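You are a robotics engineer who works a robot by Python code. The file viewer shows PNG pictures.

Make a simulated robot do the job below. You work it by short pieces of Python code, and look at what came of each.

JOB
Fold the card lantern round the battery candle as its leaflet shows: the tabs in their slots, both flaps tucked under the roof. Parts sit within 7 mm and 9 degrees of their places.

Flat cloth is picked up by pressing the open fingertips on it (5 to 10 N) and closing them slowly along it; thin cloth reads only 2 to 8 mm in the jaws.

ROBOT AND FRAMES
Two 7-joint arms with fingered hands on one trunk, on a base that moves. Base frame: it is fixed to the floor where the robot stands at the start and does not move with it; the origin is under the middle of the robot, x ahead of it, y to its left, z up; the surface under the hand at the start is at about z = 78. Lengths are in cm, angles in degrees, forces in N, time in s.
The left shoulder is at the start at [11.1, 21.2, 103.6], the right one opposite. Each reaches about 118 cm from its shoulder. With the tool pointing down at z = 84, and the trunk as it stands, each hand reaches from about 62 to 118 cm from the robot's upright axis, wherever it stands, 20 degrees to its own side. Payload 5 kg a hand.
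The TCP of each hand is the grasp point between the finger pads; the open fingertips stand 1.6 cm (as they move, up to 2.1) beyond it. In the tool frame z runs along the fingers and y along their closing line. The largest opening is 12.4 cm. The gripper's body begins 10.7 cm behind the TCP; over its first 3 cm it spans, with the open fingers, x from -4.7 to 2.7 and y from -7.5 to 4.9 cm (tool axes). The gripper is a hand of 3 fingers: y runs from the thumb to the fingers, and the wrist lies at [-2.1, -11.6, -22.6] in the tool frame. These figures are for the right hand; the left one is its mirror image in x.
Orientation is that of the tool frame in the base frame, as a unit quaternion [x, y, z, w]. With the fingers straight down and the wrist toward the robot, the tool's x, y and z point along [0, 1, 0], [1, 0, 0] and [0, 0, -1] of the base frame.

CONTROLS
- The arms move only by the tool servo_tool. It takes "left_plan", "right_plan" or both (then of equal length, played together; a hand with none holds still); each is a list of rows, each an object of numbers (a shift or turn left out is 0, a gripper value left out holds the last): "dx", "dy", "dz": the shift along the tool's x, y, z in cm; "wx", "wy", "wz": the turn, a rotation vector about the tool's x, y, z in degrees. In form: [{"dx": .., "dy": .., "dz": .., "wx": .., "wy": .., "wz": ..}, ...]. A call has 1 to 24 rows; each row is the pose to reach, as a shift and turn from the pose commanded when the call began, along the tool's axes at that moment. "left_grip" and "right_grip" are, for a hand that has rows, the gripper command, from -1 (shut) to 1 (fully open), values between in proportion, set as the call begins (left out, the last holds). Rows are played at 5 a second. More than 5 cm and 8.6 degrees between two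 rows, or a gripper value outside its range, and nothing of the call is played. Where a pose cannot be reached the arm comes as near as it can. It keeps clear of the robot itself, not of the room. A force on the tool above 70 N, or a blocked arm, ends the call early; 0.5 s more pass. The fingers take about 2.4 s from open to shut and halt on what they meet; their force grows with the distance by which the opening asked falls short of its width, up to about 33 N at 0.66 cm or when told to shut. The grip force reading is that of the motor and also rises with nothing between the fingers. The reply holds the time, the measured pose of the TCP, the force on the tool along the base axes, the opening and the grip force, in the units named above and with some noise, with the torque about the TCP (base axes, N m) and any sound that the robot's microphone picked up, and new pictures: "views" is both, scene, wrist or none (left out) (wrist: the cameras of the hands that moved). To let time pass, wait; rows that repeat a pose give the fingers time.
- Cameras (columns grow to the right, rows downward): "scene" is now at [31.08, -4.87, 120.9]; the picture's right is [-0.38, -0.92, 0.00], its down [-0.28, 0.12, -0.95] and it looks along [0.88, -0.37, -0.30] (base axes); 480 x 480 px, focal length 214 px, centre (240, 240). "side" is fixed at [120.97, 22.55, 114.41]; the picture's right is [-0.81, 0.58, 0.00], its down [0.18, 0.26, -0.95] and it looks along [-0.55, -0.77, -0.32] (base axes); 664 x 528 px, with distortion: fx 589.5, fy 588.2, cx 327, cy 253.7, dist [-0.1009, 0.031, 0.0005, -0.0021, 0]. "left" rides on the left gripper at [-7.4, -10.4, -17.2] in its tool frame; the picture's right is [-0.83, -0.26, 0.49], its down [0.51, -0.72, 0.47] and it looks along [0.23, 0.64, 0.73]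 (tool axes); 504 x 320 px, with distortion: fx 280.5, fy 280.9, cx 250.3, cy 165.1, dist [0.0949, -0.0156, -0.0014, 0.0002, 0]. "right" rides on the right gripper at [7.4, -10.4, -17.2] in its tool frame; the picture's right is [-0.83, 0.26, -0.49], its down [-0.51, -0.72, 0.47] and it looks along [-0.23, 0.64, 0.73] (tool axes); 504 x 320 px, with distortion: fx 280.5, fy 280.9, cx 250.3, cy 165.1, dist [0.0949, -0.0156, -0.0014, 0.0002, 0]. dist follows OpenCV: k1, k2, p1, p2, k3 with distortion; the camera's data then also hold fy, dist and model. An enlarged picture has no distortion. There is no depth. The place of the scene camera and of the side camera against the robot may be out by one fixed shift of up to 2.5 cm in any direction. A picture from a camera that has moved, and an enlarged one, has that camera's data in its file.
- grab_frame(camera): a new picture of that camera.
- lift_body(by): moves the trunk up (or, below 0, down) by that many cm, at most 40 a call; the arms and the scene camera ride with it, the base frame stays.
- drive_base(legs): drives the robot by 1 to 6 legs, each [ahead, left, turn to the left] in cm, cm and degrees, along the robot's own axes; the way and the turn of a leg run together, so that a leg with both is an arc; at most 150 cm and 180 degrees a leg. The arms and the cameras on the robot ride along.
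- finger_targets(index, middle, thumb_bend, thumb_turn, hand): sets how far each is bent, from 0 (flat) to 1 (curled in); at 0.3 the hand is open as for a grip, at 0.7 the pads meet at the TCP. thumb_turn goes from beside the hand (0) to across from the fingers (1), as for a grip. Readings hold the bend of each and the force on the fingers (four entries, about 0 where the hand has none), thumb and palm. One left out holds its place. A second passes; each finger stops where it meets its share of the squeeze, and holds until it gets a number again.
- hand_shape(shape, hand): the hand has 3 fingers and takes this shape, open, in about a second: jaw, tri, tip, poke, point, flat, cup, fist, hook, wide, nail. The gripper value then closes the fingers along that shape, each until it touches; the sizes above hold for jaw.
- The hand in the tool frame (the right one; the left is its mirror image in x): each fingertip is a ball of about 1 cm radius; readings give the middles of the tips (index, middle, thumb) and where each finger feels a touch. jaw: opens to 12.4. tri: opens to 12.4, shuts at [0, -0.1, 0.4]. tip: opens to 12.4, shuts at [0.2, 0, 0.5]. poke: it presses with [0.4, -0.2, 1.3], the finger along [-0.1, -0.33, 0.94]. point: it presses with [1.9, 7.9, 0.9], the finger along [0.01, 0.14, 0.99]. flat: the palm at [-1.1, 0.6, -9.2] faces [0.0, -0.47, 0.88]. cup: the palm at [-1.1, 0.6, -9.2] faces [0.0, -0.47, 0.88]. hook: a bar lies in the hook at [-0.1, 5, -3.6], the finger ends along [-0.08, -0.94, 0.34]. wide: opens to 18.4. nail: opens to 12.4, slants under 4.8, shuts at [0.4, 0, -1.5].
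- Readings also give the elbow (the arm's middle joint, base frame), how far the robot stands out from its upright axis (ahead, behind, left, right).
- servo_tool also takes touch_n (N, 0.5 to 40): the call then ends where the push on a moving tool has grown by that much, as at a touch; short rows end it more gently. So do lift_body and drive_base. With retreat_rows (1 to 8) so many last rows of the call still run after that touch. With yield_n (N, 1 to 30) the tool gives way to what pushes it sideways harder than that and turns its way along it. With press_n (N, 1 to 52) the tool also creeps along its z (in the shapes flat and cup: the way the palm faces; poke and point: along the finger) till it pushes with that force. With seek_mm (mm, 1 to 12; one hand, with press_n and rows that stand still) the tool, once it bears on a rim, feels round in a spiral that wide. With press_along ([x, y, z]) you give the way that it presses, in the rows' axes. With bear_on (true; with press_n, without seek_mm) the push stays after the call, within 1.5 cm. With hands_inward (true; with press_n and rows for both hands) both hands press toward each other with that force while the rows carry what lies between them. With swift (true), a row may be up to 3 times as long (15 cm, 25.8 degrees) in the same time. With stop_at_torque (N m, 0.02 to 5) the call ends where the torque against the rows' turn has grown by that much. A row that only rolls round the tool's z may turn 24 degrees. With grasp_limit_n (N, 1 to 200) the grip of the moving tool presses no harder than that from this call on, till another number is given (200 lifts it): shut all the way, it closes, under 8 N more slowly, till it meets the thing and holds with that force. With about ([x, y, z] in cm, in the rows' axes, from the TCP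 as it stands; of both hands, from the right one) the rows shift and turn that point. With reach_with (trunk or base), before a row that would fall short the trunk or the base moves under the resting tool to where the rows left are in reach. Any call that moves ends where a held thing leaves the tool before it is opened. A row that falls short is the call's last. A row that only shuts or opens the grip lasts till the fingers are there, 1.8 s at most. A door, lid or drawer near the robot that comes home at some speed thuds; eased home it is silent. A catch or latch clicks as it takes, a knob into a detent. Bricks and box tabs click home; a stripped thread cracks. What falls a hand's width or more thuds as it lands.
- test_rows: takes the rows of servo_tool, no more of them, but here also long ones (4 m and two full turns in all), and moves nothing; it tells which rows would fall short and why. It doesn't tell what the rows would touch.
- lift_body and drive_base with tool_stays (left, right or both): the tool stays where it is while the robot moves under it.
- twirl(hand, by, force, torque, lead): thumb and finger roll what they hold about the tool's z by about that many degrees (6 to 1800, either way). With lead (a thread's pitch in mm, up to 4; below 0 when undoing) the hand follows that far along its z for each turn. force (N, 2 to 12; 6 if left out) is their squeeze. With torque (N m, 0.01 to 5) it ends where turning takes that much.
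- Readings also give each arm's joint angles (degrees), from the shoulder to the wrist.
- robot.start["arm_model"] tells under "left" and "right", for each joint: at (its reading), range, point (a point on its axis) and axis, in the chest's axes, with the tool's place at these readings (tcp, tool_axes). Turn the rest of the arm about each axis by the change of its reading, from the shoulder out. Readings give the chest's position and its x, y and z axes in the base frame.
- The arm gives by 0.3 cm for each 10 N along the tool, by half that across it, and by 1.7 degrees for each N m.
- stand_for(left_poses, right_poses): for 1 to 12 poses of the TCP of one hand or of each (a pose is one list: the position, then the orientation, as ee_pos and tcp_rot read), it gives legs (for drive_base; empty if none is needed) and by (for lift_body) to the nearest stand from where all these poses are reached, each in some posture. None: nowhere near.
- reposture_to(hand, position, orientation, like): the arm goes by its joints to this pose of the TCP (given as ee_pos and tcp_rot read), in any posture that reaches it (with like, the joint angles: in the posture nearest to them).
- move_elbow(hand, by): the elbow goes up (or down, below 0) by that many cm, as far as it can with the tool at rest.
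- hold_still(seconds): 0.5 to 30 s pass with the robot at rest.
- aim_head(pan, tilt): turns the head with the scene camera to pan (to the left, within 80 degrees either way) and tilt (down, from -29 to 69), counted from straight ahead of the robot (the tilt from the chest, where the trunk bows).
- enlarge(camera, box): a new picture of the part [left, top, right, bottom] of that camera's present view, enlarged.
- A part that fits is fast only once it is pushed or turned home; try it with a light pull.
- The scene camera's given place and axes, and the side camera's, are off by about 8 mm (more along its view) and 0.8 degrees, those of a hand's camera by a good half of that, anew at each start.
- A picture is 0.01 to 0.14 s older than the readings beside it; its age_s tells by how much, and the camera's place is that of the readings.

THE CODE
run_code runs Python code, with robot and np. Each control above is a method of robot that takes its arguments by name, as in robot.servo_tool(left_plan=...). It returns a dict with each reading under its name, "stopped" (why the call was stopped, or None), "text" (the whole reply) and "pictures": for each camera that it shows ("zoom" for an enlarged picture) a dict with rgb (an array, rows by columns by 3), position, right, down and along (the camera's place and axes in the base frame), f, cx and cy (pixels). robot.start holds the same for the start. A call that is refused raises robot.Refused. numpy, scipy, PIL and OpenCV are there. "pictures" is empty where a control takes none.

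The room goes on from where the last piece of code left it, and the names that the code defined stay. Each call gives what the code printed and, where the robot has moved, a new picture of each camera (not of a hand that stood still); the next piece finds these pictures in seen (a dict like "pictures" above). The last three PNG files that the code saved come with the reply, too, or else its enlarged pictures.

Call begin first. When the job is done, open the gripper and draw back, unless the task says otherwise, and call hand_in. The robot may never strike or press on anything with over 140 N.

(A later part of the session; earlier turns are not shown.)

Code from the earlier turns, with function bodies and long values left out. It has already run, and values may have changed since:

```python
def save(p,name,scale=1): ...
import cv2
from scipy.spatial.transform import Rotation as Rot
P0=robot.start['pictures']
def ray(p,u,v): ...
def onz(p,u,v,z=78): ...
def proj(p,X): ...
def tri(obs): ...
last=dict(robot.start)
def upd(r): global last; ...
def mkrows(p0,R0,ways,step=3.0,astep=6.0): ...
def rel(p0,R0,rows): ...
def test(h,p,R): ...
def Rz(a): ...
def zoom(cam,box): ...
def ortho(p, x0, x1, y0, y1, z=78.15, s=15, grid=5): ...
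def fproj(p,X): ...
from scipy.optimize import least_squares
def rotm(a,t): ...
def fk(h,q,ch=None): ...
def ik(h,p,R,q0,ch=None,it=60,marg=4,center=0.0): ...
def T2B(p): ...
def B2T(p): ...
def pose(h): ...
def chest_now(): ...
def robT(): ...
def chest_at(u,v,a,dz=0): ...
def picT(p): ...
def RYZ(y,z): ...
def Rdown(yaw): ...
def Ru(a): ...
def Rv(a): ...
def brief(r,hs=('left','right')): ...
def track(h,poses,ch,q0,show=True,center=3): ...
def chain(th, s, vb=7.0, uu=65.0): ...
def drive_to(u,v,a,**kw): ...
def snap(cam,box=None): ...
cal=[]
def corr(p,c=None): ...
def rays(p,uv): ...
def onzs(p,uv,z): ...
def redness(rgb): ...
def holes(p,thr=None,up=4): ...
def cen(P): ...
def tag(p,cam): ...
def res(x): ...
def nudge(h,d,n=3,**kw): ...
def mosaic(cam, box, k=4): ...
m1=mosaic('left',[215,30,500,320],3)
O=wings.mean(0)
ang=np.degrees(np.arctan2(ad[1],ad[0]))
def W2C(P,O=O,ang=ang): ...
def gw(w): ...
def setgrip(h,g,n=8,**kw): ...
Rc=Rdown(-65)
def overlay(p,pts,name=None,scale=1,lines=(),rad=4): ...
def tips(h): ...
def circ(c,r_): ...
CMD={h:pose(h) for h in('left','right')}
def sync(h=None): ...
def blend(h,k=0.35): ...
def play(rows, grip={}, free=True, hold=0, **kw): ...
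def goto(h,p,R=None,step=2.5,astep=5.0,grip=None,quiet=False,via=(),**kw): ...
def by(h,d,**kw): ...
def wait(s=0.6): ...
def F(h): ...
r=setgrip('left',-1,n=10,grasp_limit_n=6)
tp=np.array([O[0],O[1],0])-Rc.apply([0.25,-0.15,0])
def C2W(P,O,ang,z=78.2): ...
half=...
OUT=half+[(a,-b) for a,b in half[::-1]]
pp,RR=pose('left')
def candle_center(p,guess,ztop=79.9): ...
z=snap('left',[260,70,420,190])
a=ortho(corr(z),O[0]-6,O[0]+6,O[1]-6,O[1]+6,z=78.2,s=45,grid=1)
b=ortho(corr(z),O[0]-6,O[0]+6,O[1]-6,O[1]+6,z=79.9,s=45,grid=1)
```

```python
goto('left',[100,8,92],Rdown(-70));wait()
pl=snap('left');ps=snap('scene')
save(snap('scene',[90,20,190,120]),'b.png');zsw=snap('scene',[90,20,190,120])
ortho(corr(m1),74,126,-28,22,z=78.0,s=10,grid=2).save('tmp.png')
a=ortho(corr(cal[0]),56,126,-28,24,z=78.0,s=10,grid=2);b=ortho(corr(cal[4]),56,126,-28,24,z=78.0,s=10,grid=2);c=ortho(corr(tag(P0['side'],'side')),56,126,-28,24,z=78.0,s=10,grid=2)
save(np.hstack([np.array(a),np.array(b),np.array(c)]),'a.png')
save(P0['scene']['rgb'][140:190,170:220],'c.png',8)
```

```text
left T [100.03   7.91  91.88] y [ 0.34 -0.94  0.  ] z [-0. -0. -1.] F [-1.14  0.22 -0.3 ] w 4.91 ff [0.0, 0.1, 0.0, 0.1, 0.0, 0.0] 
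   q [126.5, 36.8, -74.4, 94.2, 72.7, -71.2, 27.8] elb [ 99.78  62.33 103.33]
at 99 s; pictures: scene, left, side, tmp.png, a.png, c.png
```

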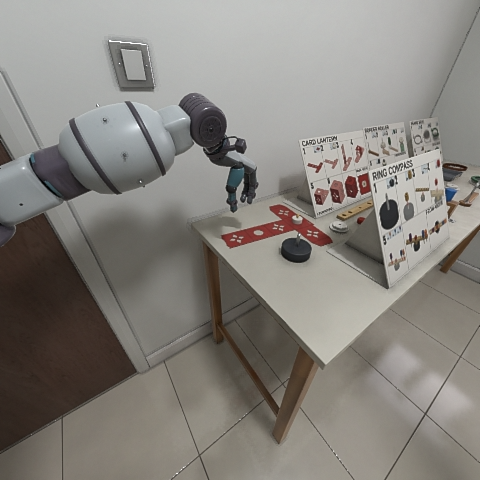

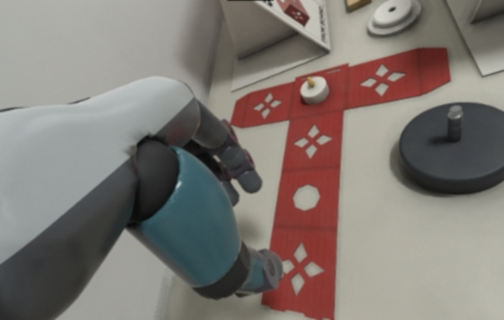

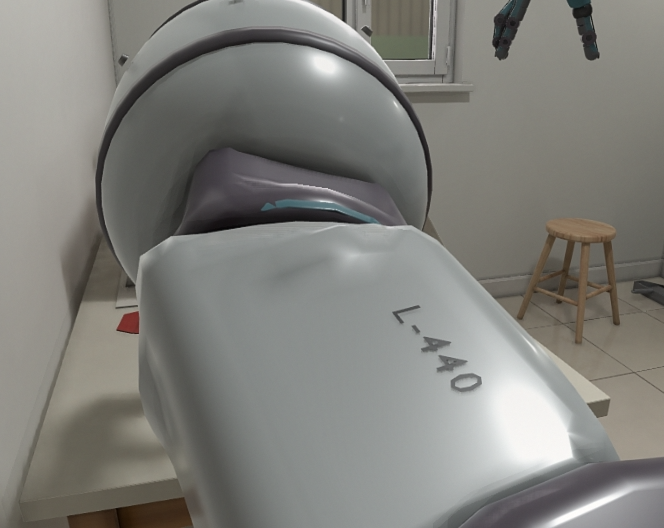

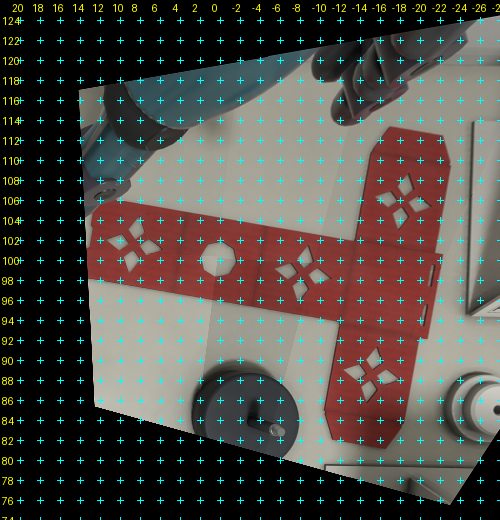

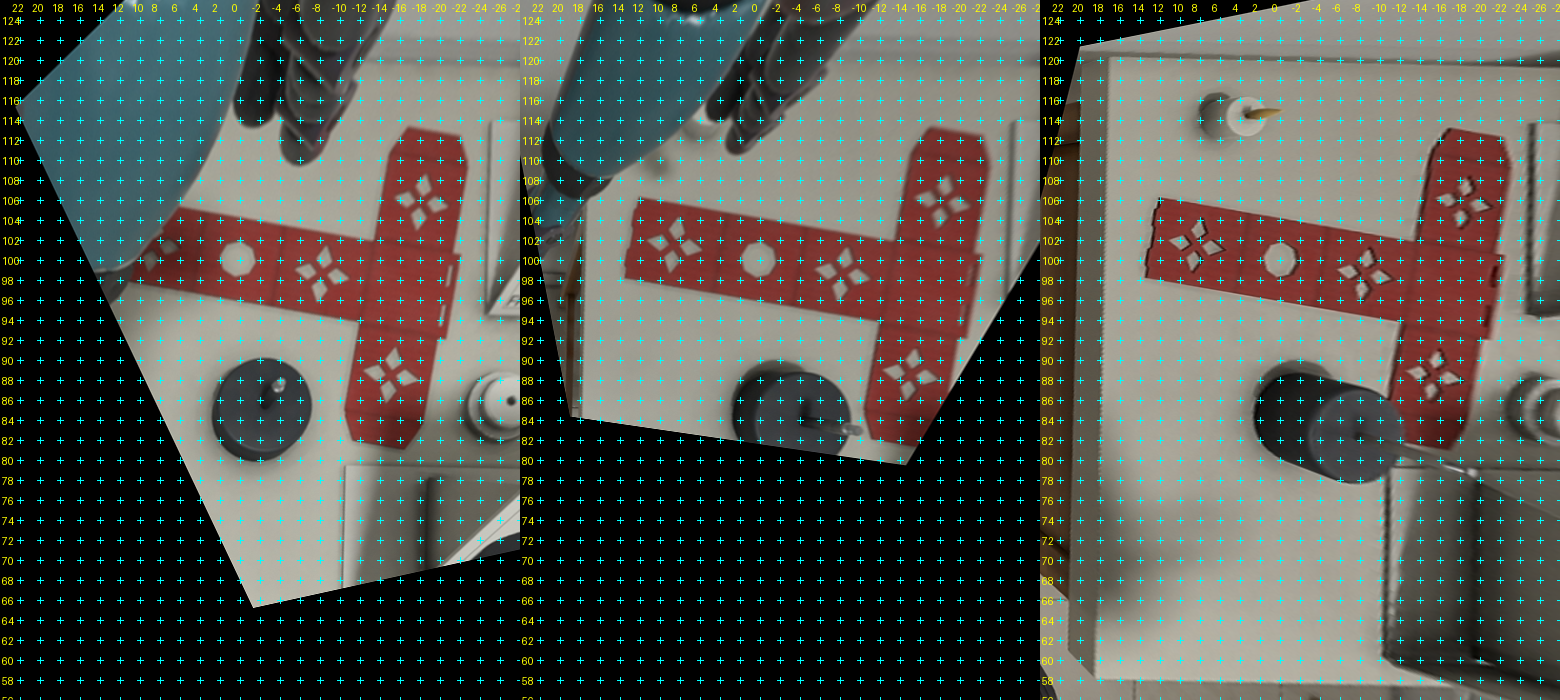

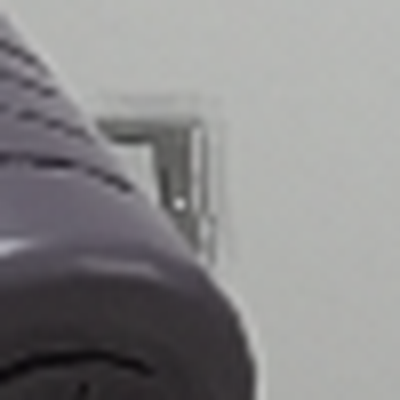

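```python
def segd(P,c):
    A,B=P[:-1,:2],P[1:,:2];t=np.clip(((c-A)*(B-A)).sum(1)/np.maximum(((B-A)**2).sum(1),1e-9),0,1);return np.linalg.norm(A+t[:,None]*(B-A)-c,axis=1).min()
DISC=np.array([84.5,-1.4])
def cpath(ws,step=0.7,astep=2.0):
    out=[]
    for w0,w1 in zip(ws[:-1],ws[1:]):
        w0,w1=np.array(w0,float),np.array(w1,float);n=int(np.ceil(max(np.linalg.norm((w1-w0)[:2])/step,abs(w1[2]-w0[2])/astep)))
        out+=[w0+(w1-w0)*i/n for i in range(1,n+1)]
    return out
WS=[(O[0],O[1],ang),(100,-11,88),(102.8,-3,115),(103,9,125),(102.8,9.5,90),(70,9.5,90)]
for w in cpath(WS,2.5,6):
    P=C2W(OUT,w[:2],w[2]);print(w,'disc %.1f umax %.1f vmin %.1f'%(segd(P,DISC)-4.3,P[:,0].max(),P[:,1].min()))
def hand_on_card(w,ab,rel_yaw,z,tilt=0):
    return C2W([ab],w[:2],w[2],z)[0],Rdown(w[2]+rel_yaw)*Rot.from_euler('x',tilt,degrees=True)
p,R=hand_on_card(WS[0],(12.6,0),-180,82)
goto('left',p+[0,0,4],R,grip=1);wait(1)
goto('left',p,R,step=1)
r=by('left',[0,0,-3],step=0.12,touch_n=2);print(last['left_fingertips'])
```

```text
[ 98.09 -14.73  82.8 ] disc 3.5 umax 114.2 vmin -20.3
[ 99.05 -12.87  85.4 ] disc 2.4 umax 115.1 vmin -18.1
[100. -11.  88.] disc 1.5 umax 115.9 vmin -16.0
[100.56  -9.4   93.4 ] disc 1.3 umax 116.5 vmin -14.5
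[101.12  -7.8   98.8 ] disc 1.2 umax 117.2 vmin -13.8
[101.68  -6.2  104.2 ] disc 1.2 umax 117.7 vmin -13.3
[102.24  -4.6  109.6 ] disc 1.3 umax 118.1 vmin -12.7
[102.8  -3.  115. ] disc 1.6 umax 118.3 vmin -12.1
[102.84  -0.6  117.  ] disc 0.5 umax 118.2 vmin -10.2
[102.88   1.8  119.  ] disc -0.5 umax 118.1 vmin -8.2
[102.92   4.2  121.  ] disc -0.8 umax 117.9 vmin -6.3
[102.96   6.6  123.  ] disc -0.3 umax 117.7 vmin -4.3
[103.   9. 125.] disc 1.0 umax 117.5 vmin -2.3
[102.97   9.08 119.17] disc 1.1 umax 118.1 vmin -1.0
[102.93   9.17 113.33] disc 1.0 umax 118.6 vmin 0.4
[102.9    9.25 107.5 ] disc 1.0 umax 118.8 vmin 1.5
[102.87   9.33 101.67] disc 1.6 umax 118.9 vmin 2.8
[102.83   9.42  95.83] disc 2.8 umax 118.9 vmin 4.1
[102.8   9.5  90. ] disc 4.2 umax 118.6 vmin 4.6
[100.46   9.5   90.  ] disc 3.2 umax 116.3 vmin 4.6
[98.11  9.5  90.  ] disc 2.6 umax 114.0 vmin 4.6
[95.77  9.5  90.  ] disc 2.6 umax 111.6 vmin 4.6
[93.43  9.5  90.  ] disc 2.6 umax 109.3 vmin 4.6
[91.09  9.5  90.  ] disc 2.2 umax 106.9 vmin 4.6
[88.74  9.5  90.  ] disc 1.7 umax 104.6 vmin 4.6
[86.4  9.5 90. ] disc 1.7 umax 102.2 vmin 4.6
[84.06  9.5  90.  ] disc 1.7 umax 99.9 vmin 4.6
[81.71  9.5  90.  ] disc 1.7 umax 97.6 vmin 4.6
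[79.37  9.5  90.  ] disc 1.8 umax 95.2 vmin 4.6
[77.03  9.5  90.  ] disc 2.5 umax 92.9 vmin 4.6
[74.69  9.5  90.  ] disc 2.6 umax 90.5 vmin 4.6
[72.34  9.5  90.  ] disc 2.6 umax 88.2 vmin 4.6
[70.   9.5 90. ] disc 2.8 umax 85.8 vmin 4.6
left T [99.34 -4.08 85.99] y [-0.17 -0.99  0.  ] z [ 0. -0. -1.] F [-0.03  0.09  0.3 ] w 11.61 ff [0.0, 0.0, 0.0, 0.0, 0.0, 0.0] 
   q [122.8, 21.0, -73.2, 68.3, 88.5, -65.7, -15.5] elb [ 96.85  49.96 100.44]
left T [99.29 -4.28 81.92] y [-0.17 -0.99  0.  ] z [ 0. -0. -1.] F [-0.22  0.03  0.  ] w 11.58 ff [0.0, 0.0, 0.1, 0.0, 0.1, 0.1] 
   q [120.0, 21.1, -73.3, 68.5, 86.7, -63.6, -15.9] elb [96.16 50.5  97.87]
left T [99.26 -4.23 79.74] y [-0.17 -0.99  0.01] z [ 0.01 -0.01 -1.  ] F [ 1.15 -0.54  1.1 ] w 11.58 ff [0.0, 0.2, 0.1, 0.0, 0.0, 0.0] 
   q [118.3, 21.2, -73.2, 68.6, 85.7, -62.3, -16.3] elb [96.03 50.41 96.37]
STOPPED stopped in row 22 (left hand): the force on the tool changed by as much as was asked; the commanded pose now lies on the row's line, as far along as the tool got
[[-0.89, 7.06, 0.38], [1.6, 7.26, 0.55], [-0.09, -7.18, 0.24]]
at 108 s; pictures: scene, left, side
```

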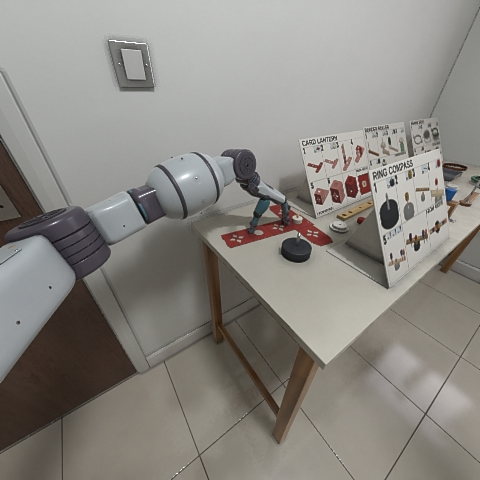

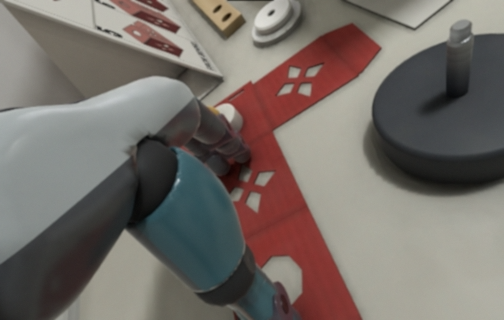

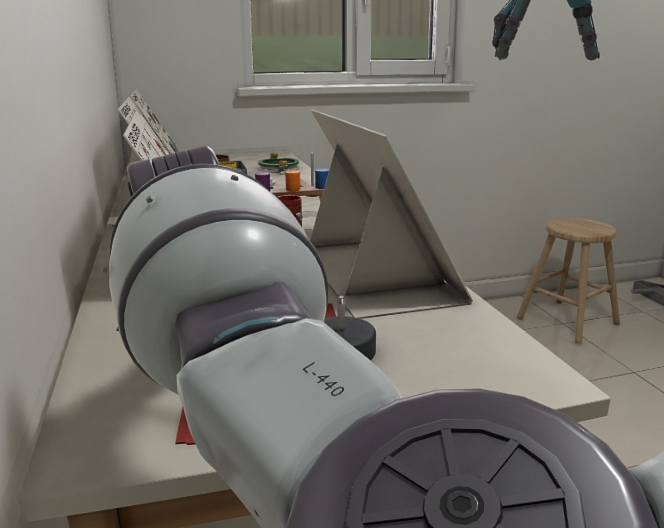

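```python
def pressstill(h,N,n=8,**kw):
    r=play({h:[CMD[h]]*n},press_n=N,**kw);print(pose(h)[0],F(h),last[h+'_torque'],last[h+'_finger forces'],[l for l in r['text'].split('\n') if 'touch' in l]);return r
goto('left',CMD['left'][0],CMD['left'][1]*Rot.from_euler('x',-1.2,degrees=True),quiet=True,hold=2)
pressstill('left',6)
def slide(h,ws,N=6,step=0.6,astep=1.7):
    p0,R0=CMD[h];w0=np.array(ws[0],float);rows=[]
    for w in cpath(ws,step,astep):
        Rw=Rz(w[2]-w0[2]);rows.append((np.r_[w[:2],0]+Rw.apply(p0-np.r_[w0[:2],0]),Rw*R0))
    for i in range(0,len(rows),22):
        z=CMD[h][0][2]
        r=play({h:[(np.r_[p[:2],z],R) for p,R in rows[i:i+22]]},press_n=N)
        print(pose(h)[0],F(h),last[h+'_finger forces'],r['stopped'])
        if r['stopped']:break
    return r
r=slide('left',[WS[0],(100.5,-11.5,88)])
z=snap('left');overlay(z,[],'a.png',2,[C2W(OUT[:12],(100.5,-11.5),88)])
```

```text
[99.26 -4.08 79.59] [0.21 1.07 4.57] [-0.3, 0.06, 0.09] [0.1, 5.3, 0.0, 0.1, 1.2, 0.0] ['left_touch: [-, [1.14, 7.47, 1.6], [0.05, -7.18, 1.1]]']
[100.9    1.    79.65] [0.21 1.07 4.57] [0.0, 3.2, 0.0, 0.1, 4.2, 0.1] None
at 116 s; pictures: scene, left, side, a.png
```

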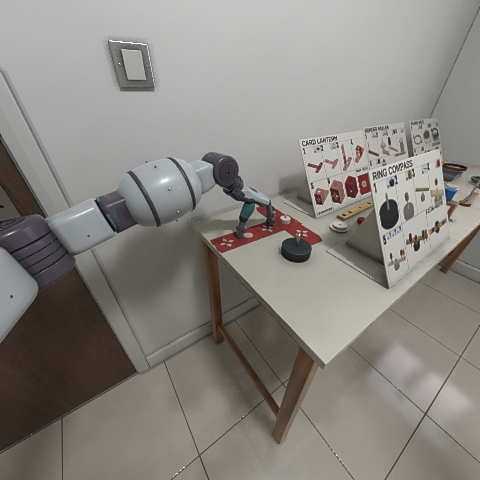

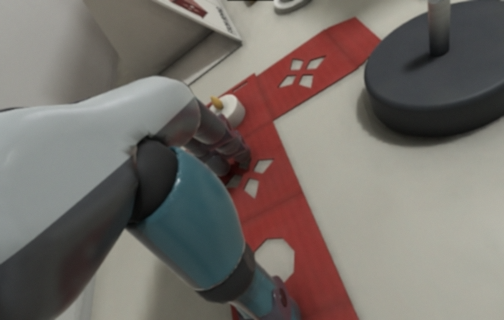

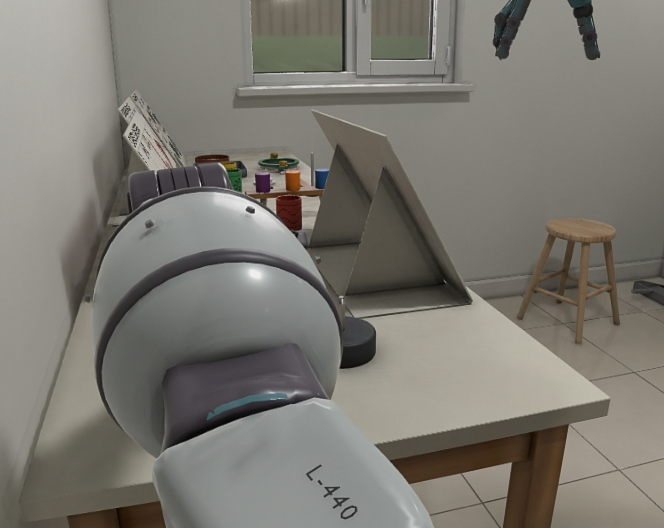

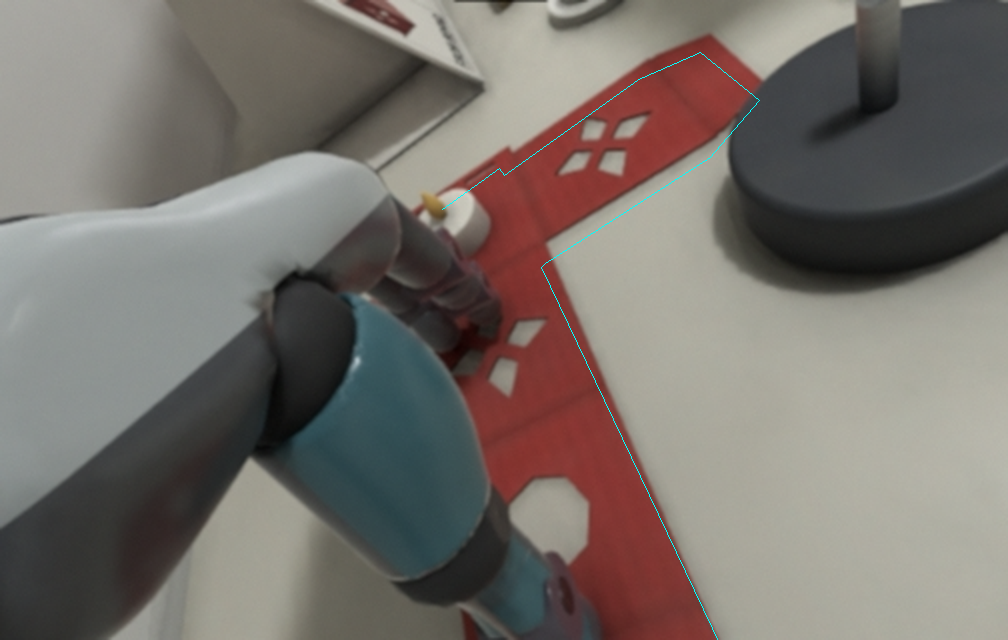

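```python
from scipy.spatial import cKDTree
def dens(P,ds=0.05,close=False):
    P=np.array(P,float)
    if close:P=np.vstack([P,P[:1]])
    return np.vstack([np.linspace(a,b,max(2,int(np.linalg.norm(b-a)/ds))) for a,b in zip(P[:-1],P[1:])])
def star(c):
    k=np.array([(0.57,0),(1.4,0.8),(2.82,0),(1.4,-0.8)]);return [np.array(c)+k@np.array([[np.cos(t),np.sin(t)],[-np.sin(t),np.cos(t)]]) for t in np.arange(4)*np.pi/2]
octo=lambda c:np.array(c)+1.79*np.stack([np.cos(np.arange(8)*np.pi/4),np.sin(np.arange(8)*np.pi/4)],1)
slots=[[(-4.24,s*0.93),(-3.86,s*0.93),(-3.86,s*3.08),(-4.24,s*3.08)] for s in(1,-1)]
HOLES=star((8.53,0))+star((25.57,0))+star((0,8.76))+star((0,-8.76))+[octo((17.05,0))]+slots
MODEL=np.vstack([dens(OUT)]+[dens(h,close=True) for h in HOLES])
def redpts(p,up=2):
    rd=cv2.resize(redness(p['rgb']).astype(np.float32),None,fx=up,fy=up,interpolation=cv2.INTER_CUBIC)
    thr=0.5*np.median(rd[rd>30])+2
    cs,hi=cv2.findContours((rd>thr).astype(np.uint8),cv2.RETR_CCOMP,cv2.CHAIN_APPROX_NONE)
    uv=np.vstack([(c[:,0]+.5)/up-.5 for c in cs if len(c)>15]);H,W=p['rgb'].shape[:2]
    return uv[(uv[:,0]>2)&(uv[:,1]>2)&(uv[:,0]<W-3)&(uv[:,1]<H-3)]
def fitcard(ps,w0,model=None,z=78.2):
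    model=MODEL if model is None else model;tree=cKDTree(model)
    X=np.vstack([onzs(corr(p),redpts(p),z) for p in ps]);X=X[tree.query(W2C(X,np.array(w0[:2]),w0[2]))[0]<3.5][::2]
    w=np.array(w0,float)
    for sc in(1.0,0.4,0.12):
        w=least_squares(lambda w:tree.query(W2C(X,w[:2],w[2]))[0],w,loss='cauchy',f_scale=sc,diff_step=1e-4).x
    d=tree.query(W2C(X,w[:2],w[2]))[0];print('card',w,'inl %.2f n %d'%((d<0.2).mean(),len(d)));return w
W=fitcard([z],(100.5,-12.3,88))
r=slide('left',[W,(102,-8.5,98)],N=8)
z=snap('left');W=fitcard([z],(102,-8.5,98))
```

```text
card [ 99.61 -12.98  85.86] inl 0.82 n 1037
[100.29   5.56  79.61] [0.21 1.07 4.57] [0.0, 2.1, 0.0, 0.0, 4.9, 0.0] None
card [101.72  -9.06  96.61] inl 0.80 n 1078
at 120 s; pictures: scene, left, side
```

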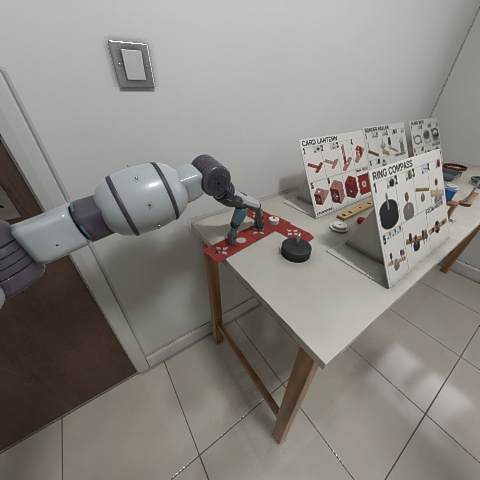

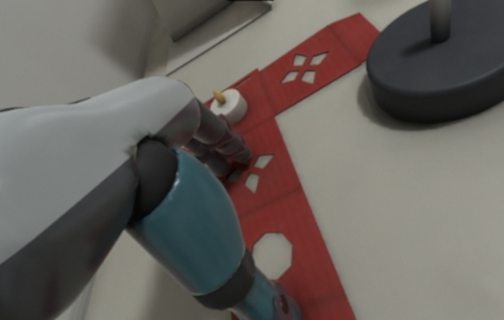

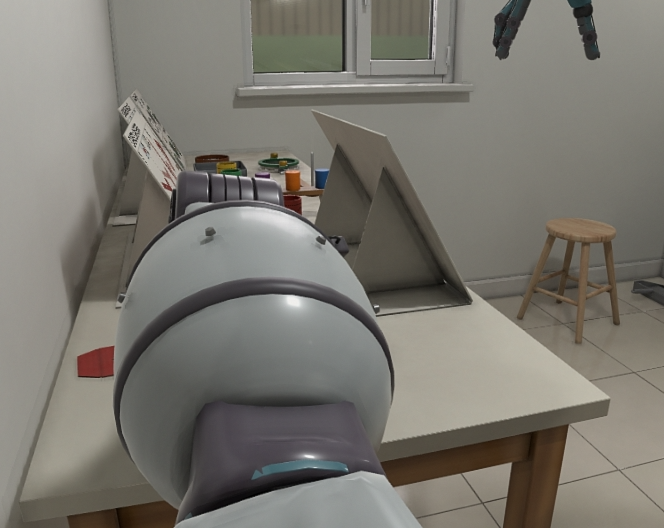

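```python
def upd(r):
    for h in('left','right'): last.pop(h+'_mean force',None) if 'time_s' in r else None
    for k,v in r.items():
        if k!='pictures': last[k]=v
    return r
r=slide('left',[W,(104.7,-4,116)],N=8)
z=snap('left');W=fitcard([z],(104.4,-4.5,115))
by('left',[0,0,6],step=1,grip=gw(10.2))
p,R=hand_on_card(W,(2.2,-1.6),-136,86,tilt=-0.8)
goto('left',p,R)
goto('left',p-[0,0,4],R,step=1)
z=snap('left');W=fitcard([z],W);print(W2C(tips('left'),W[:2],W[2]),last['left_fingertips'])
overlay(z,tips('left'),'a.png',2,[C2W(OUT[:12],W[:2],W[2])])
```

```text
[98.57  9.36 79.56] [ 0.91 -1.05  8.1 ] [0.0, 3.8, 0.0, 0.0, 5.9, 0.1] None
card [104.59  -4.48 115.02] inl 0.81 n 1113
left T [98.62  9.15 85.03] y [ 0.5  -0.87  0.02] z [ 0.02 -0.02 -1.  ] F [ 0.48 -0.15 -0.7 ] w 10.4 ff [0.1, 0.1, 0.0, 0.0, 0.1, 0.0] 
   q [118.5, 37.8, -72.1, 101.5, 59.0, -74.1, 42.2] elb [100.06  63.83  97.84]
left T [105.05  -1.77  85.74] y [ 0.93 -0.36  0.01] z [ 0.01 -0.   -1.  ] F [-0.27 -0.42 -1.2 ] w 10.4 ff [0.1, 0.0, 0.0, 0.0, 0.0, 0.0] 
   q [122.6, 18.4, -74.9, 75.4, 45.0, -89.7, 71.0] elb [95.37 48.32 99.77]
left T [105.13  -1.75  81.67] y [ 0.93 -0.36  0.01] z [ 0.01 -0.   -1.  ] F [ 0.19  0.07 -0.2 ] w 10.4 ff [0.1, 0.0, 0.1, 0.1, 0.1, 0.1] 
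   q [120.8, 18.7, -76.5, 75.6, 43.9, -87.6, 72.4] elb [95.36 48.07 98.06]
card [104.3   -4.29 115.07] inl 0.61 n 1373
[[-3.01 -5.44]
 [-1.32 -7.27]
 [ 6.38  2.43]] [[-0.86, 6.07, 0.5], [1.63, 6.13, 0.55], [0.03, -6.15, 0.48]]
at 130 s; pictures: scene, left, side, a.png
```

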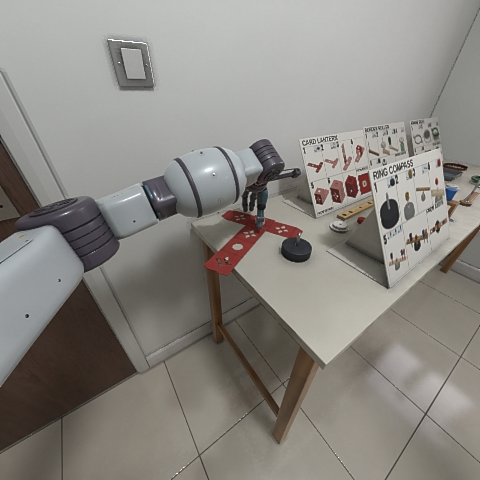

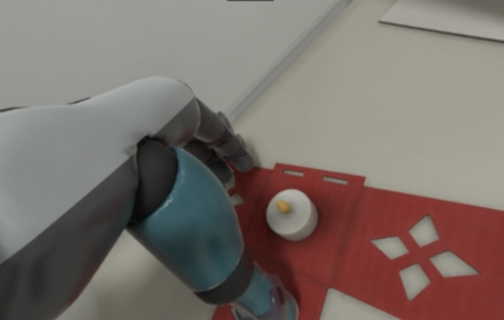

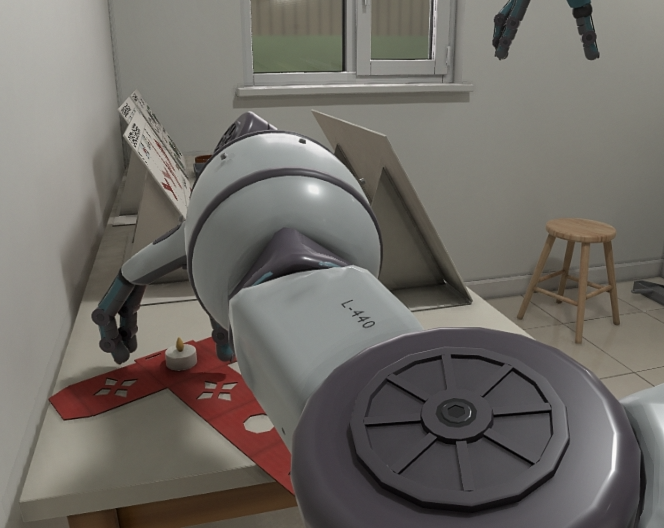

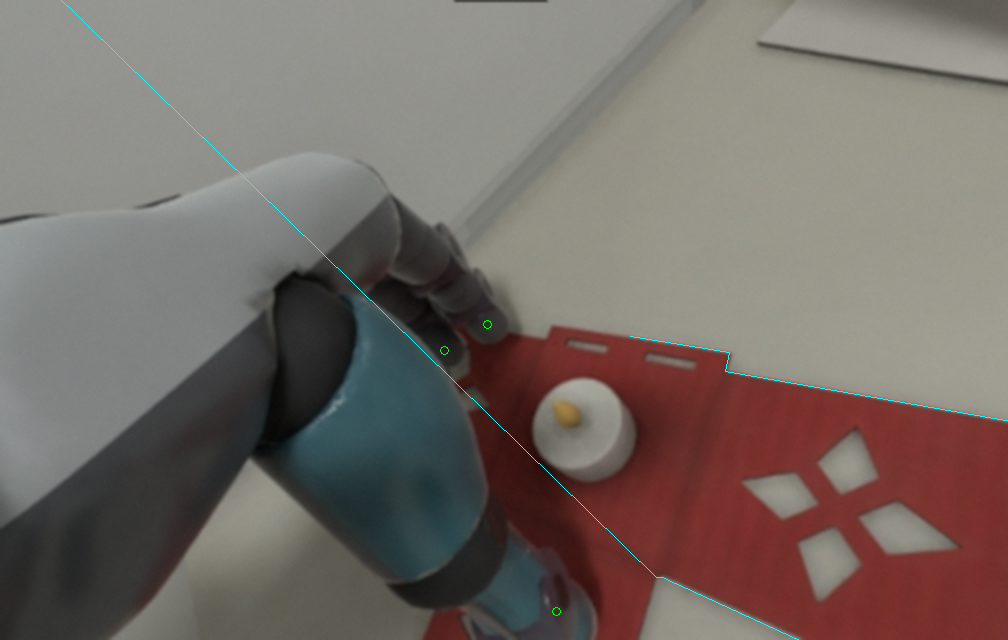

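```python
d=C2W([(0,0.5)],W[:2],W[2])[0]-C2W([(0,0)],W[:2],W[2])[0]
goto('left',CMD['left'][0]+d-[0,0,1.2],CMD['left'][1]*Rot.from_euler('x',0.4,degrees=True),step=0.5,quiet=True)
by('left',[0,0,-1.5],step=0.12,touch_n=2,quiet=True)
pressstill('left',8)
r=slide('left',[W,(104.8,1,119)],N=8)
z=snap('left');W=fitcard([z],(104.6,0.6,119));print(segd(C2W(OUT,W[:2],W[2]),DISC)-4.3,C2W(OUT,W[:2],W[2])[:,0].max())
```

```text
[104.7   -2.11  79.72] [0.41 0.07 6.63] [-0.14, -0.3, -0.01] [0.1, 6.6, 0.0, 0.0, 1.3, 0.1] ['left_touch: [-, [1.19, 6.21, 1.66], [-0.39, -6.93, 1.4]]']
[104.96   3.37  79.72] [ 0.33 -1.48  7.4 ] [0.0, 4.3, 0.0, 0.0, 3.4, 0.1] None
card [104.7    0.64 119.53] inl 0.75 n 1194
1.8180649720333024 119.81753618018524
at 137 s; pictures: scene, left, side
```

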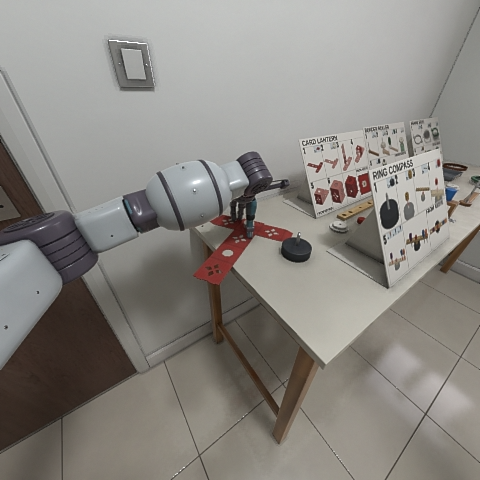

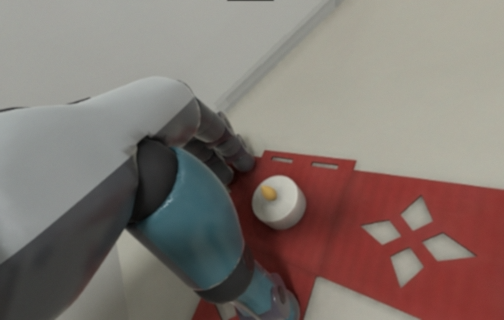

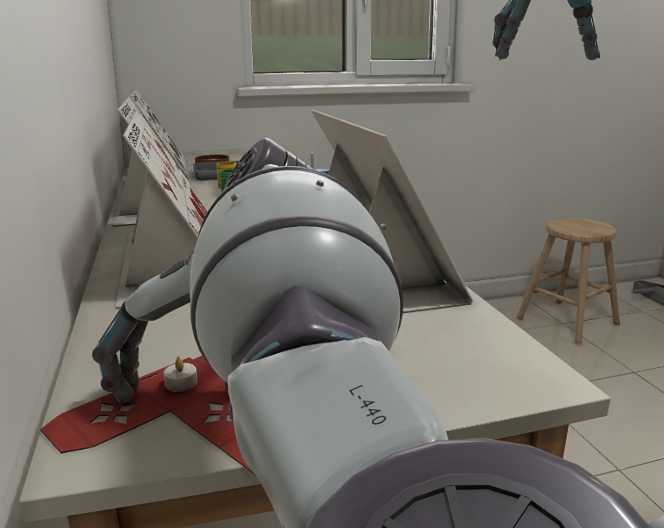

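```python
for tgt in [(104.8,6,121),(103.5,9.5,112),(102.5,9.3,91)]:
    r=slide('left',[W,tgt],N=8)
    z=snap('left');W=fitcard([z],tgt);print(segd(C2W(OUT,W[:2],W[2]),DISC)-4.3,C2W(OUT,W[:2],W[2])[:,0].max(),W2C(tips('left'),W[:2],W[2]).ravel(),tips('left')[2])
    if r['stopped'] or np.linalg.norm(W[:2]-tgt[:2])>1.5:break
```

```text
[104.92   8.55  79.58] [-0.19 -1.24  5.4 ] [0.0, 4.6, 0.0, 0.0, 1.4, 0.0] None
card [105.     5.51 121.91] inl 0.67 n 1344
1.378231852167974 119.88188409044312 [-2.43 -5.03 -0.73 -6.82  7.28  2.77] [98.8  10.22 79.15]
[104.04  12.57  79.52] [ 1.03 -1.96  8.4 ] [0.1, 5.2, 0.1, 0.0, 3.2, 0.0] None
card [103.49   9.38 111.87] inl 0.66 n 1407
1.490235119033251 119.20078962669051 [-2.3  -5.18 -0.75 -6.93  7.31  2.48] [98.46 15.24 79.08]
[104.23  12.28  79.62] [0.27 1.59 9.7 ] [0.1, 6.6, 0.1, 0.1, 2.4, 0.1] None
card [102.79   8.87 102.63] inl 0.76 n 1287
1.0850854841179354 118.84492962591138 [-2.63 -4.57 -1.36 -6.68  8.21  1.02] [100.    16.65  79.2 ]
at 144 s; pictures: scene, left, side
```

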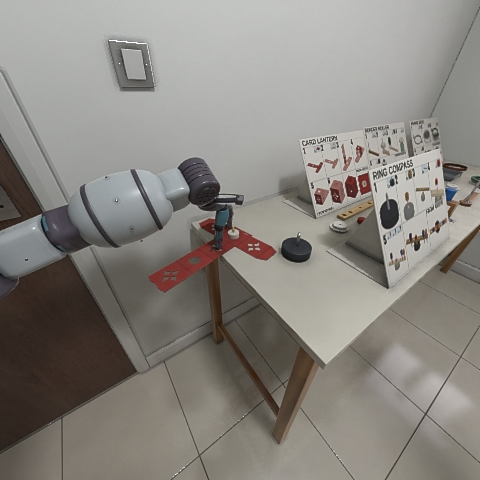

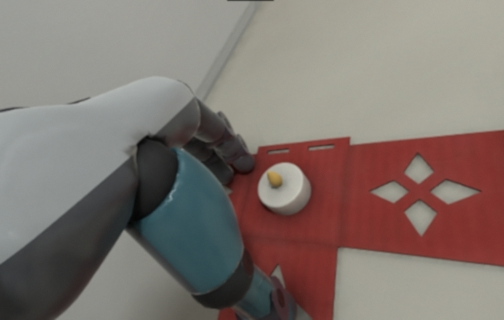

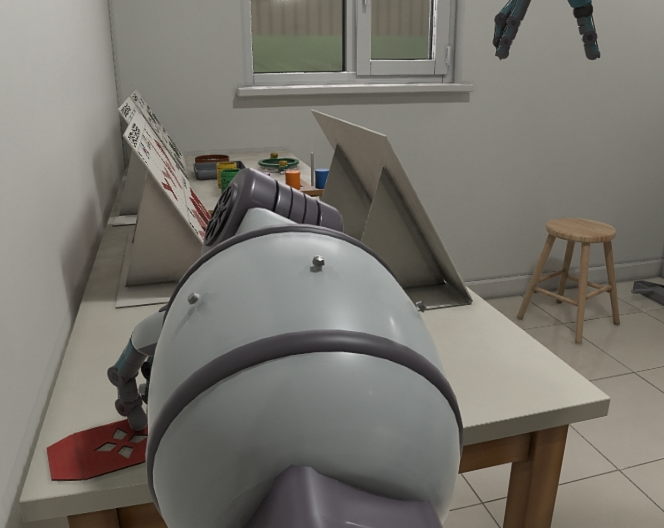

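```python
by('left',[0,0,0.8],step=0.15,quiet=True);wait()
z=snap('left');W=fitcard([z],W)
by('left',[0,0,5.5],step=1,quiet=True)
p,R=hand_on_card(W,(2.3,0),-90,86,tilt=-0.8)
goto('left',p,R)
goto('left',p-[0,0,5],R,step=1)
z=snap('left');W=fitcard([z],W);print(W2C(tips('left'),W[:2],W[2]),last['left_fingertips'])
```

```text
card [102.68   8.59 102.11] inl 0.78 n 1264
left T [102.1   10.87  85.86] y [0.98 0.2  0.01] z [ 0.01  0.01 -1.  ] F [-0.17  0.47 -0.3 ] w 10.06 ff [0.0, 0.0, 0.1, 0.0, 0.0, 0.0] 
   q [128.3, 26.2, -83.6, 90.9, 54.2, -111.1, 107.7] elb [ 97.8   53.62 103.63]
left T [102.3   10.79  80.73] y [0.98 0.21 0.01] z [ 0.01  0.01 -1.  ] F [-0.36  0.4  -0.2 ] w 10.06 ff [0.0, 0.0, 0.1, 0.0, 0.0, 0.0] 
   q [130.0, 26.3, -92.3, 90.9, 57.1, -105.0, 112.8] elb [ 97.91  53.89 104.33]
card [102.64   8.53 102.12] inl 0.59 n 1219
[[ 1.44 -6.22]
 [ 3.9  -6.22]
 [ 2.24  6.03]] [[-0.86, 6.07, 0.5], [1.6, 6.08, 0.51], [-0.02, -6.18, 0.29]]
at 152 s; pictures: scene, left, side
```

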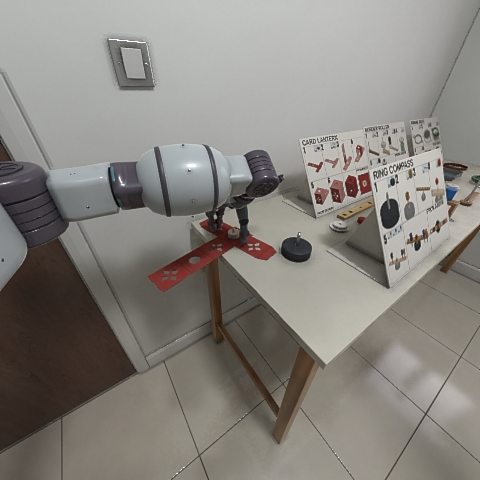

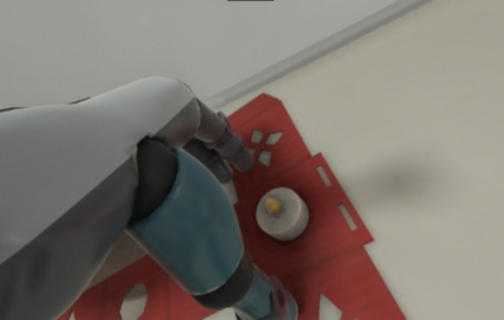

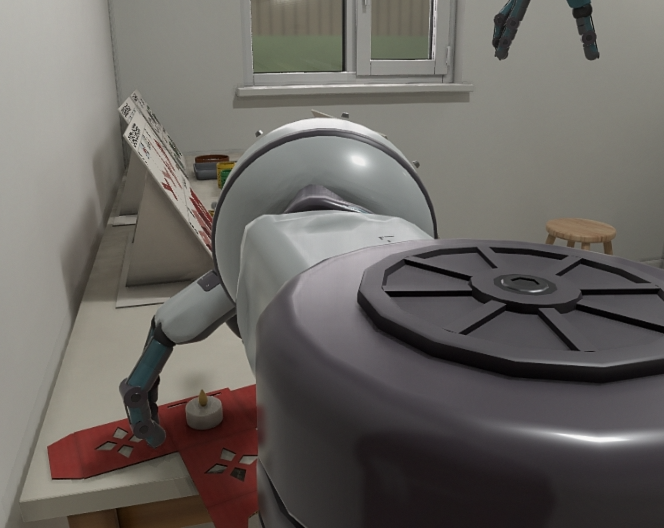

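```python
setgrip('left',gw(8.6),n=5)
p,R=hand_on_card(W,(0.6,0),-90,80.6,tilt=-1.1)
goto('left',p,R,step=0.5,quiet=True)
by('left',[0,0,-1.5],step=0.12,touch_n=2,quiet=True)
pressstill('left',8);print(W2C(tips('left'),W[:2],W[2]))
for tgt in [(102.3,9.5,90),(94,9.6,90),(84,9.6,90)]:
    r=slide('left',[W,tgt],N=8)
    z=snap('left');W=fitcard([z],tgt);print(segd(C2W(OUT,W[:2],W[2]),DISC)-4.3,W2C(tips('left'),W[:2],W[2]).ravel(),last['left_joint angles'])
    if r['stopped'] or np.linalg.norm(W[:2]-tgt[:2])>1.2 or abs(W[2]-tgt[2])>4:break
```

```text
[102.35   9.07  79.76] [ 0.33 -0.08  7.37] [0.05, 0.36, 0.04] [0.0, 0.6, 0.0, 0.0, 6.4, 0.0] ['left_touch: [-, [1.0, 4.96, 1.61], [-0.17, -5.95, 1.56]]']
[[-0.25 -4.61]
 [ 2.11 -4.9 ]
 [ 0.67  5.33]]
[102.21  10.07  79.83] [-0.98 -2.27  7.1 ] [0.0, 1.6, 0.1, 0.0, 6.5, 0.0] None
card [102.35   9.57  95.48] inl 0.66 n 940
2.861517065488588 [-0.89 -5.03  1.46 -5.32  1.11  5.53] [128.8, 28.5, -92.0, 93.5, 53.6, -97.7, 103.3]
at 162 s; pictures: scene, left, side
```

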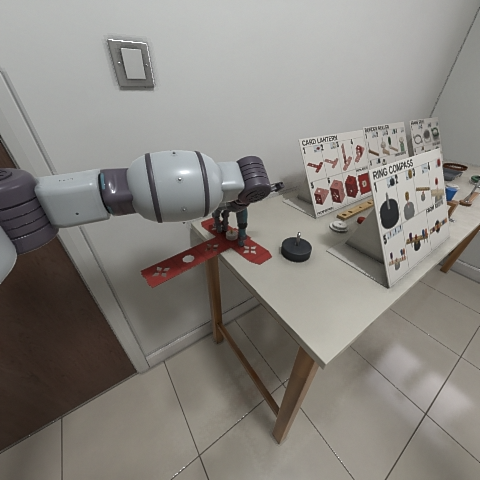

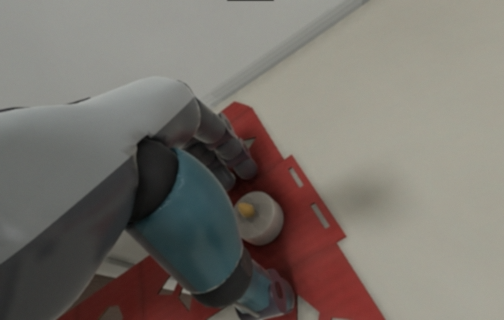

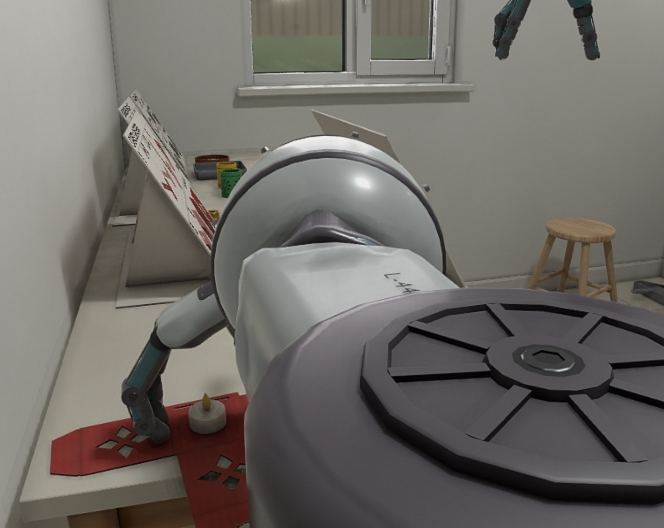

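```python
def balance(h,N=8):
    for i in range(3):
        ff=last[h+'_finger forces'];f=ff[0]+ff[1];t=ff[4]
        if abs(f-t)<0.35*(f+t):break
        CM=CMD[h];r=play({h:[(CM[0],CM[1]*Rot.from_euler('x',0.45*np.sign(t-f),degrees=True))]*6},press_n=N);print('bal',last[h+'_finger forces'])
balance('left')
for tgt in [(100,9.8,89.5),(93,9.8,90),(84,9.8,90)]:
    r=slide('left',[W,tgt],N=8)
    z=snap('left');W=fitcard([z],tgt);print(segd(C2W(OUT,W[:2],W[2]),DISC)-4.3,W2C(tips('left'),W[:2],W[2]).ravel(),last['left_joint angles'])
    if r['stopped'] or np.linalg.norm(W[:2]-tgt[:2])>1.2 or abs(W[2]-tgt[2])>4:break
    balance('left')
```

```text
bal [0.1, 2.9, 0.1, 0.0, 5.8, 0.0]
[100.09  10.43  79.76] [ 1.85 -1.88  8.2 ] [0.0, 1.7, 0.0, 0.1, 6.7, 0.0] None
card [100.43   9.46  90.97] inl 0.66 n 986
2.991791556006473 [-0.53 -4.82  1.88 -5.05  1.42  5.65] [128.6, 29.8, -91.7, 97.5, 53.1, -96.2, 100.7]
bal [0.0, 5.3, 0.0, 0.0, 3.7, 0.1]
[92.6  10.76 79.65] [ 2.2  -0.79  7.  ] [0.0, 3.5, 0.0, 0.1, 4.1, 0.0] None
card [93.82  9.98 89.79] inl 0.65 n 984
3.0798969270019665 [-0.71 -3.92  1.71 -4.35  1.44  6.66] [127.3, 27.7, -90.1, 104.9, 53.3, -102.0, 106.7]
[82.76 10.63 79.82] [ 2.38 -0.41 10.  ] [0.0, 6.7, 0.1, 0.0, 5.2, 0.0] None
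card [84.13  9.68 89.48] inl 0.70 n 981
1.9055864027071712 [-0.54 -3.78  2.02 -4.06  1.42  6.47] [125.4, 21.8, -88.3, 111.1, 54.1, -110.6, 115.8]
at 173 s; pictures: scene, left, side
```

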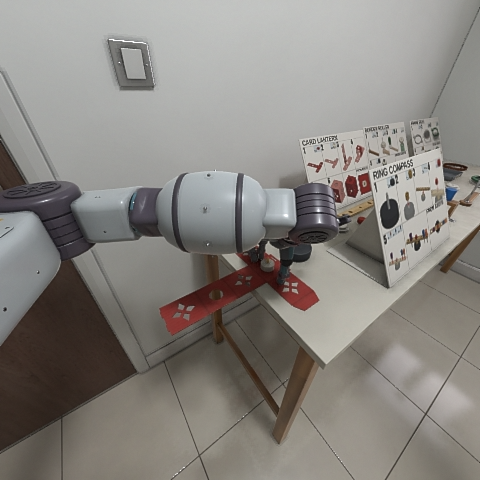

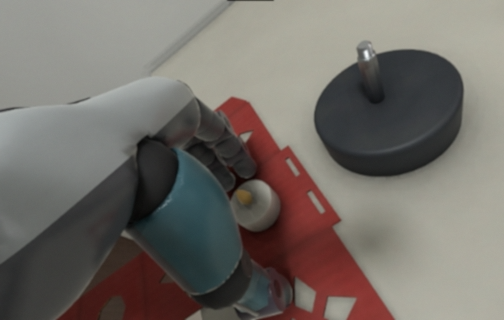

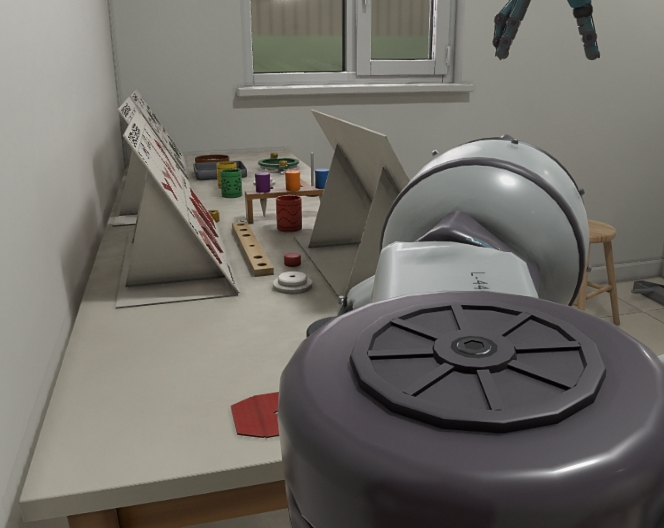

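```python
by('left',[0,0,1],step=0.2,quiet=True)
by('left',[0,0,9],step=1.5,quiet=True)
goto('left',[88,14,92],Rdown(-30))
r=drive_to(0,47,-37);sync();brief(r)
upd(robot.aim_head(pan=3,tilt=10))
ch=chest_now()
o=track('left',[([84,9.7,80],Rdown(-10)),([68,9.7,80],Rdown(-10)),([78,10,80],Rdown(-100)),([78,10,80],Rdown(-130)),([78,10,80],Rv(20)*Rdown(-100))],ch,last['left_joint angles'])
```

```text
left T [88.08 13.86 91.84] y [ 0.87 -0.5  -0.01] z [-0.01  0.   -1.  ] F [-0.53  0.87  0.3 ] w 8.46 ff [0.0, 0.0, 0.0, 0.0, 0.0, 0.0] 
   q [145.2, 34.2, -95.8, 115.2, 67.4, -88.1, 91.7] elb [ 98.3   61.45 115.75]
(np.float64(-0.3092894329205251), np.float64(46.40263828756597), -37.0) None
left T [60.19  4.29 92.04] y [ 0.9  -0.45 -0.01] z [-0.01  0.   -1.  ] F [-0.16  0.15  0.  ] w 8.46 ff [0.0, 0.0, 0.0, 0.1, 0.1, 0.1] 
   q [145.2, 34.3, -95.8, 115.1, 67.4, -88.1, 91.7] elb [ 67.64  52.08 115.61]
right T [ 16.43 -34.67 115.74] y [ 0.8 -0.6  0. ] z [-0.   -0.01 -1.  ] F [-0.33  0.62  0.5 ] w 12.37 ff [0.0, 0.1, 0.0, 0.0, 0.1, 0.0] 
   q [25.6, 99.0, 49.6, 102.3, 95.0, -88.1, 18.9] elb [-28.47 -17.08 113.16]
[84.   9.7 80. ] q [129.  42. -92.  95.  54. -82.  83.] err 0.00 elb [ 69.  58. 104.] wr [ 73.  14. 103.]
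[68.   9.7 80. ] q [129.  40. -92. 114.  53. -95. 100.] err 0.00 elb [ 69.  56. 104.] wr [ 57.  14. 103.]
[78 10 80] q [122.  48. -82.  89. 102. -59. -27.] err 0.00 elb [ 69.  63. 101.] wr [ 82.  21. 103.]
[78 10 80] q [117.  41. -72.  76. 111. -79. -61.] err 0.00 elb [69. 58. 97.] wr [ 87.  18. 103.]
[78 10 80] q [111.  43. -66.  75. 112. -74. -31.] err 0.00 elb [68. 59. 94.] wr [ 90.  21. 100.]
at 184 s; pictures: scene, right, left, side
```

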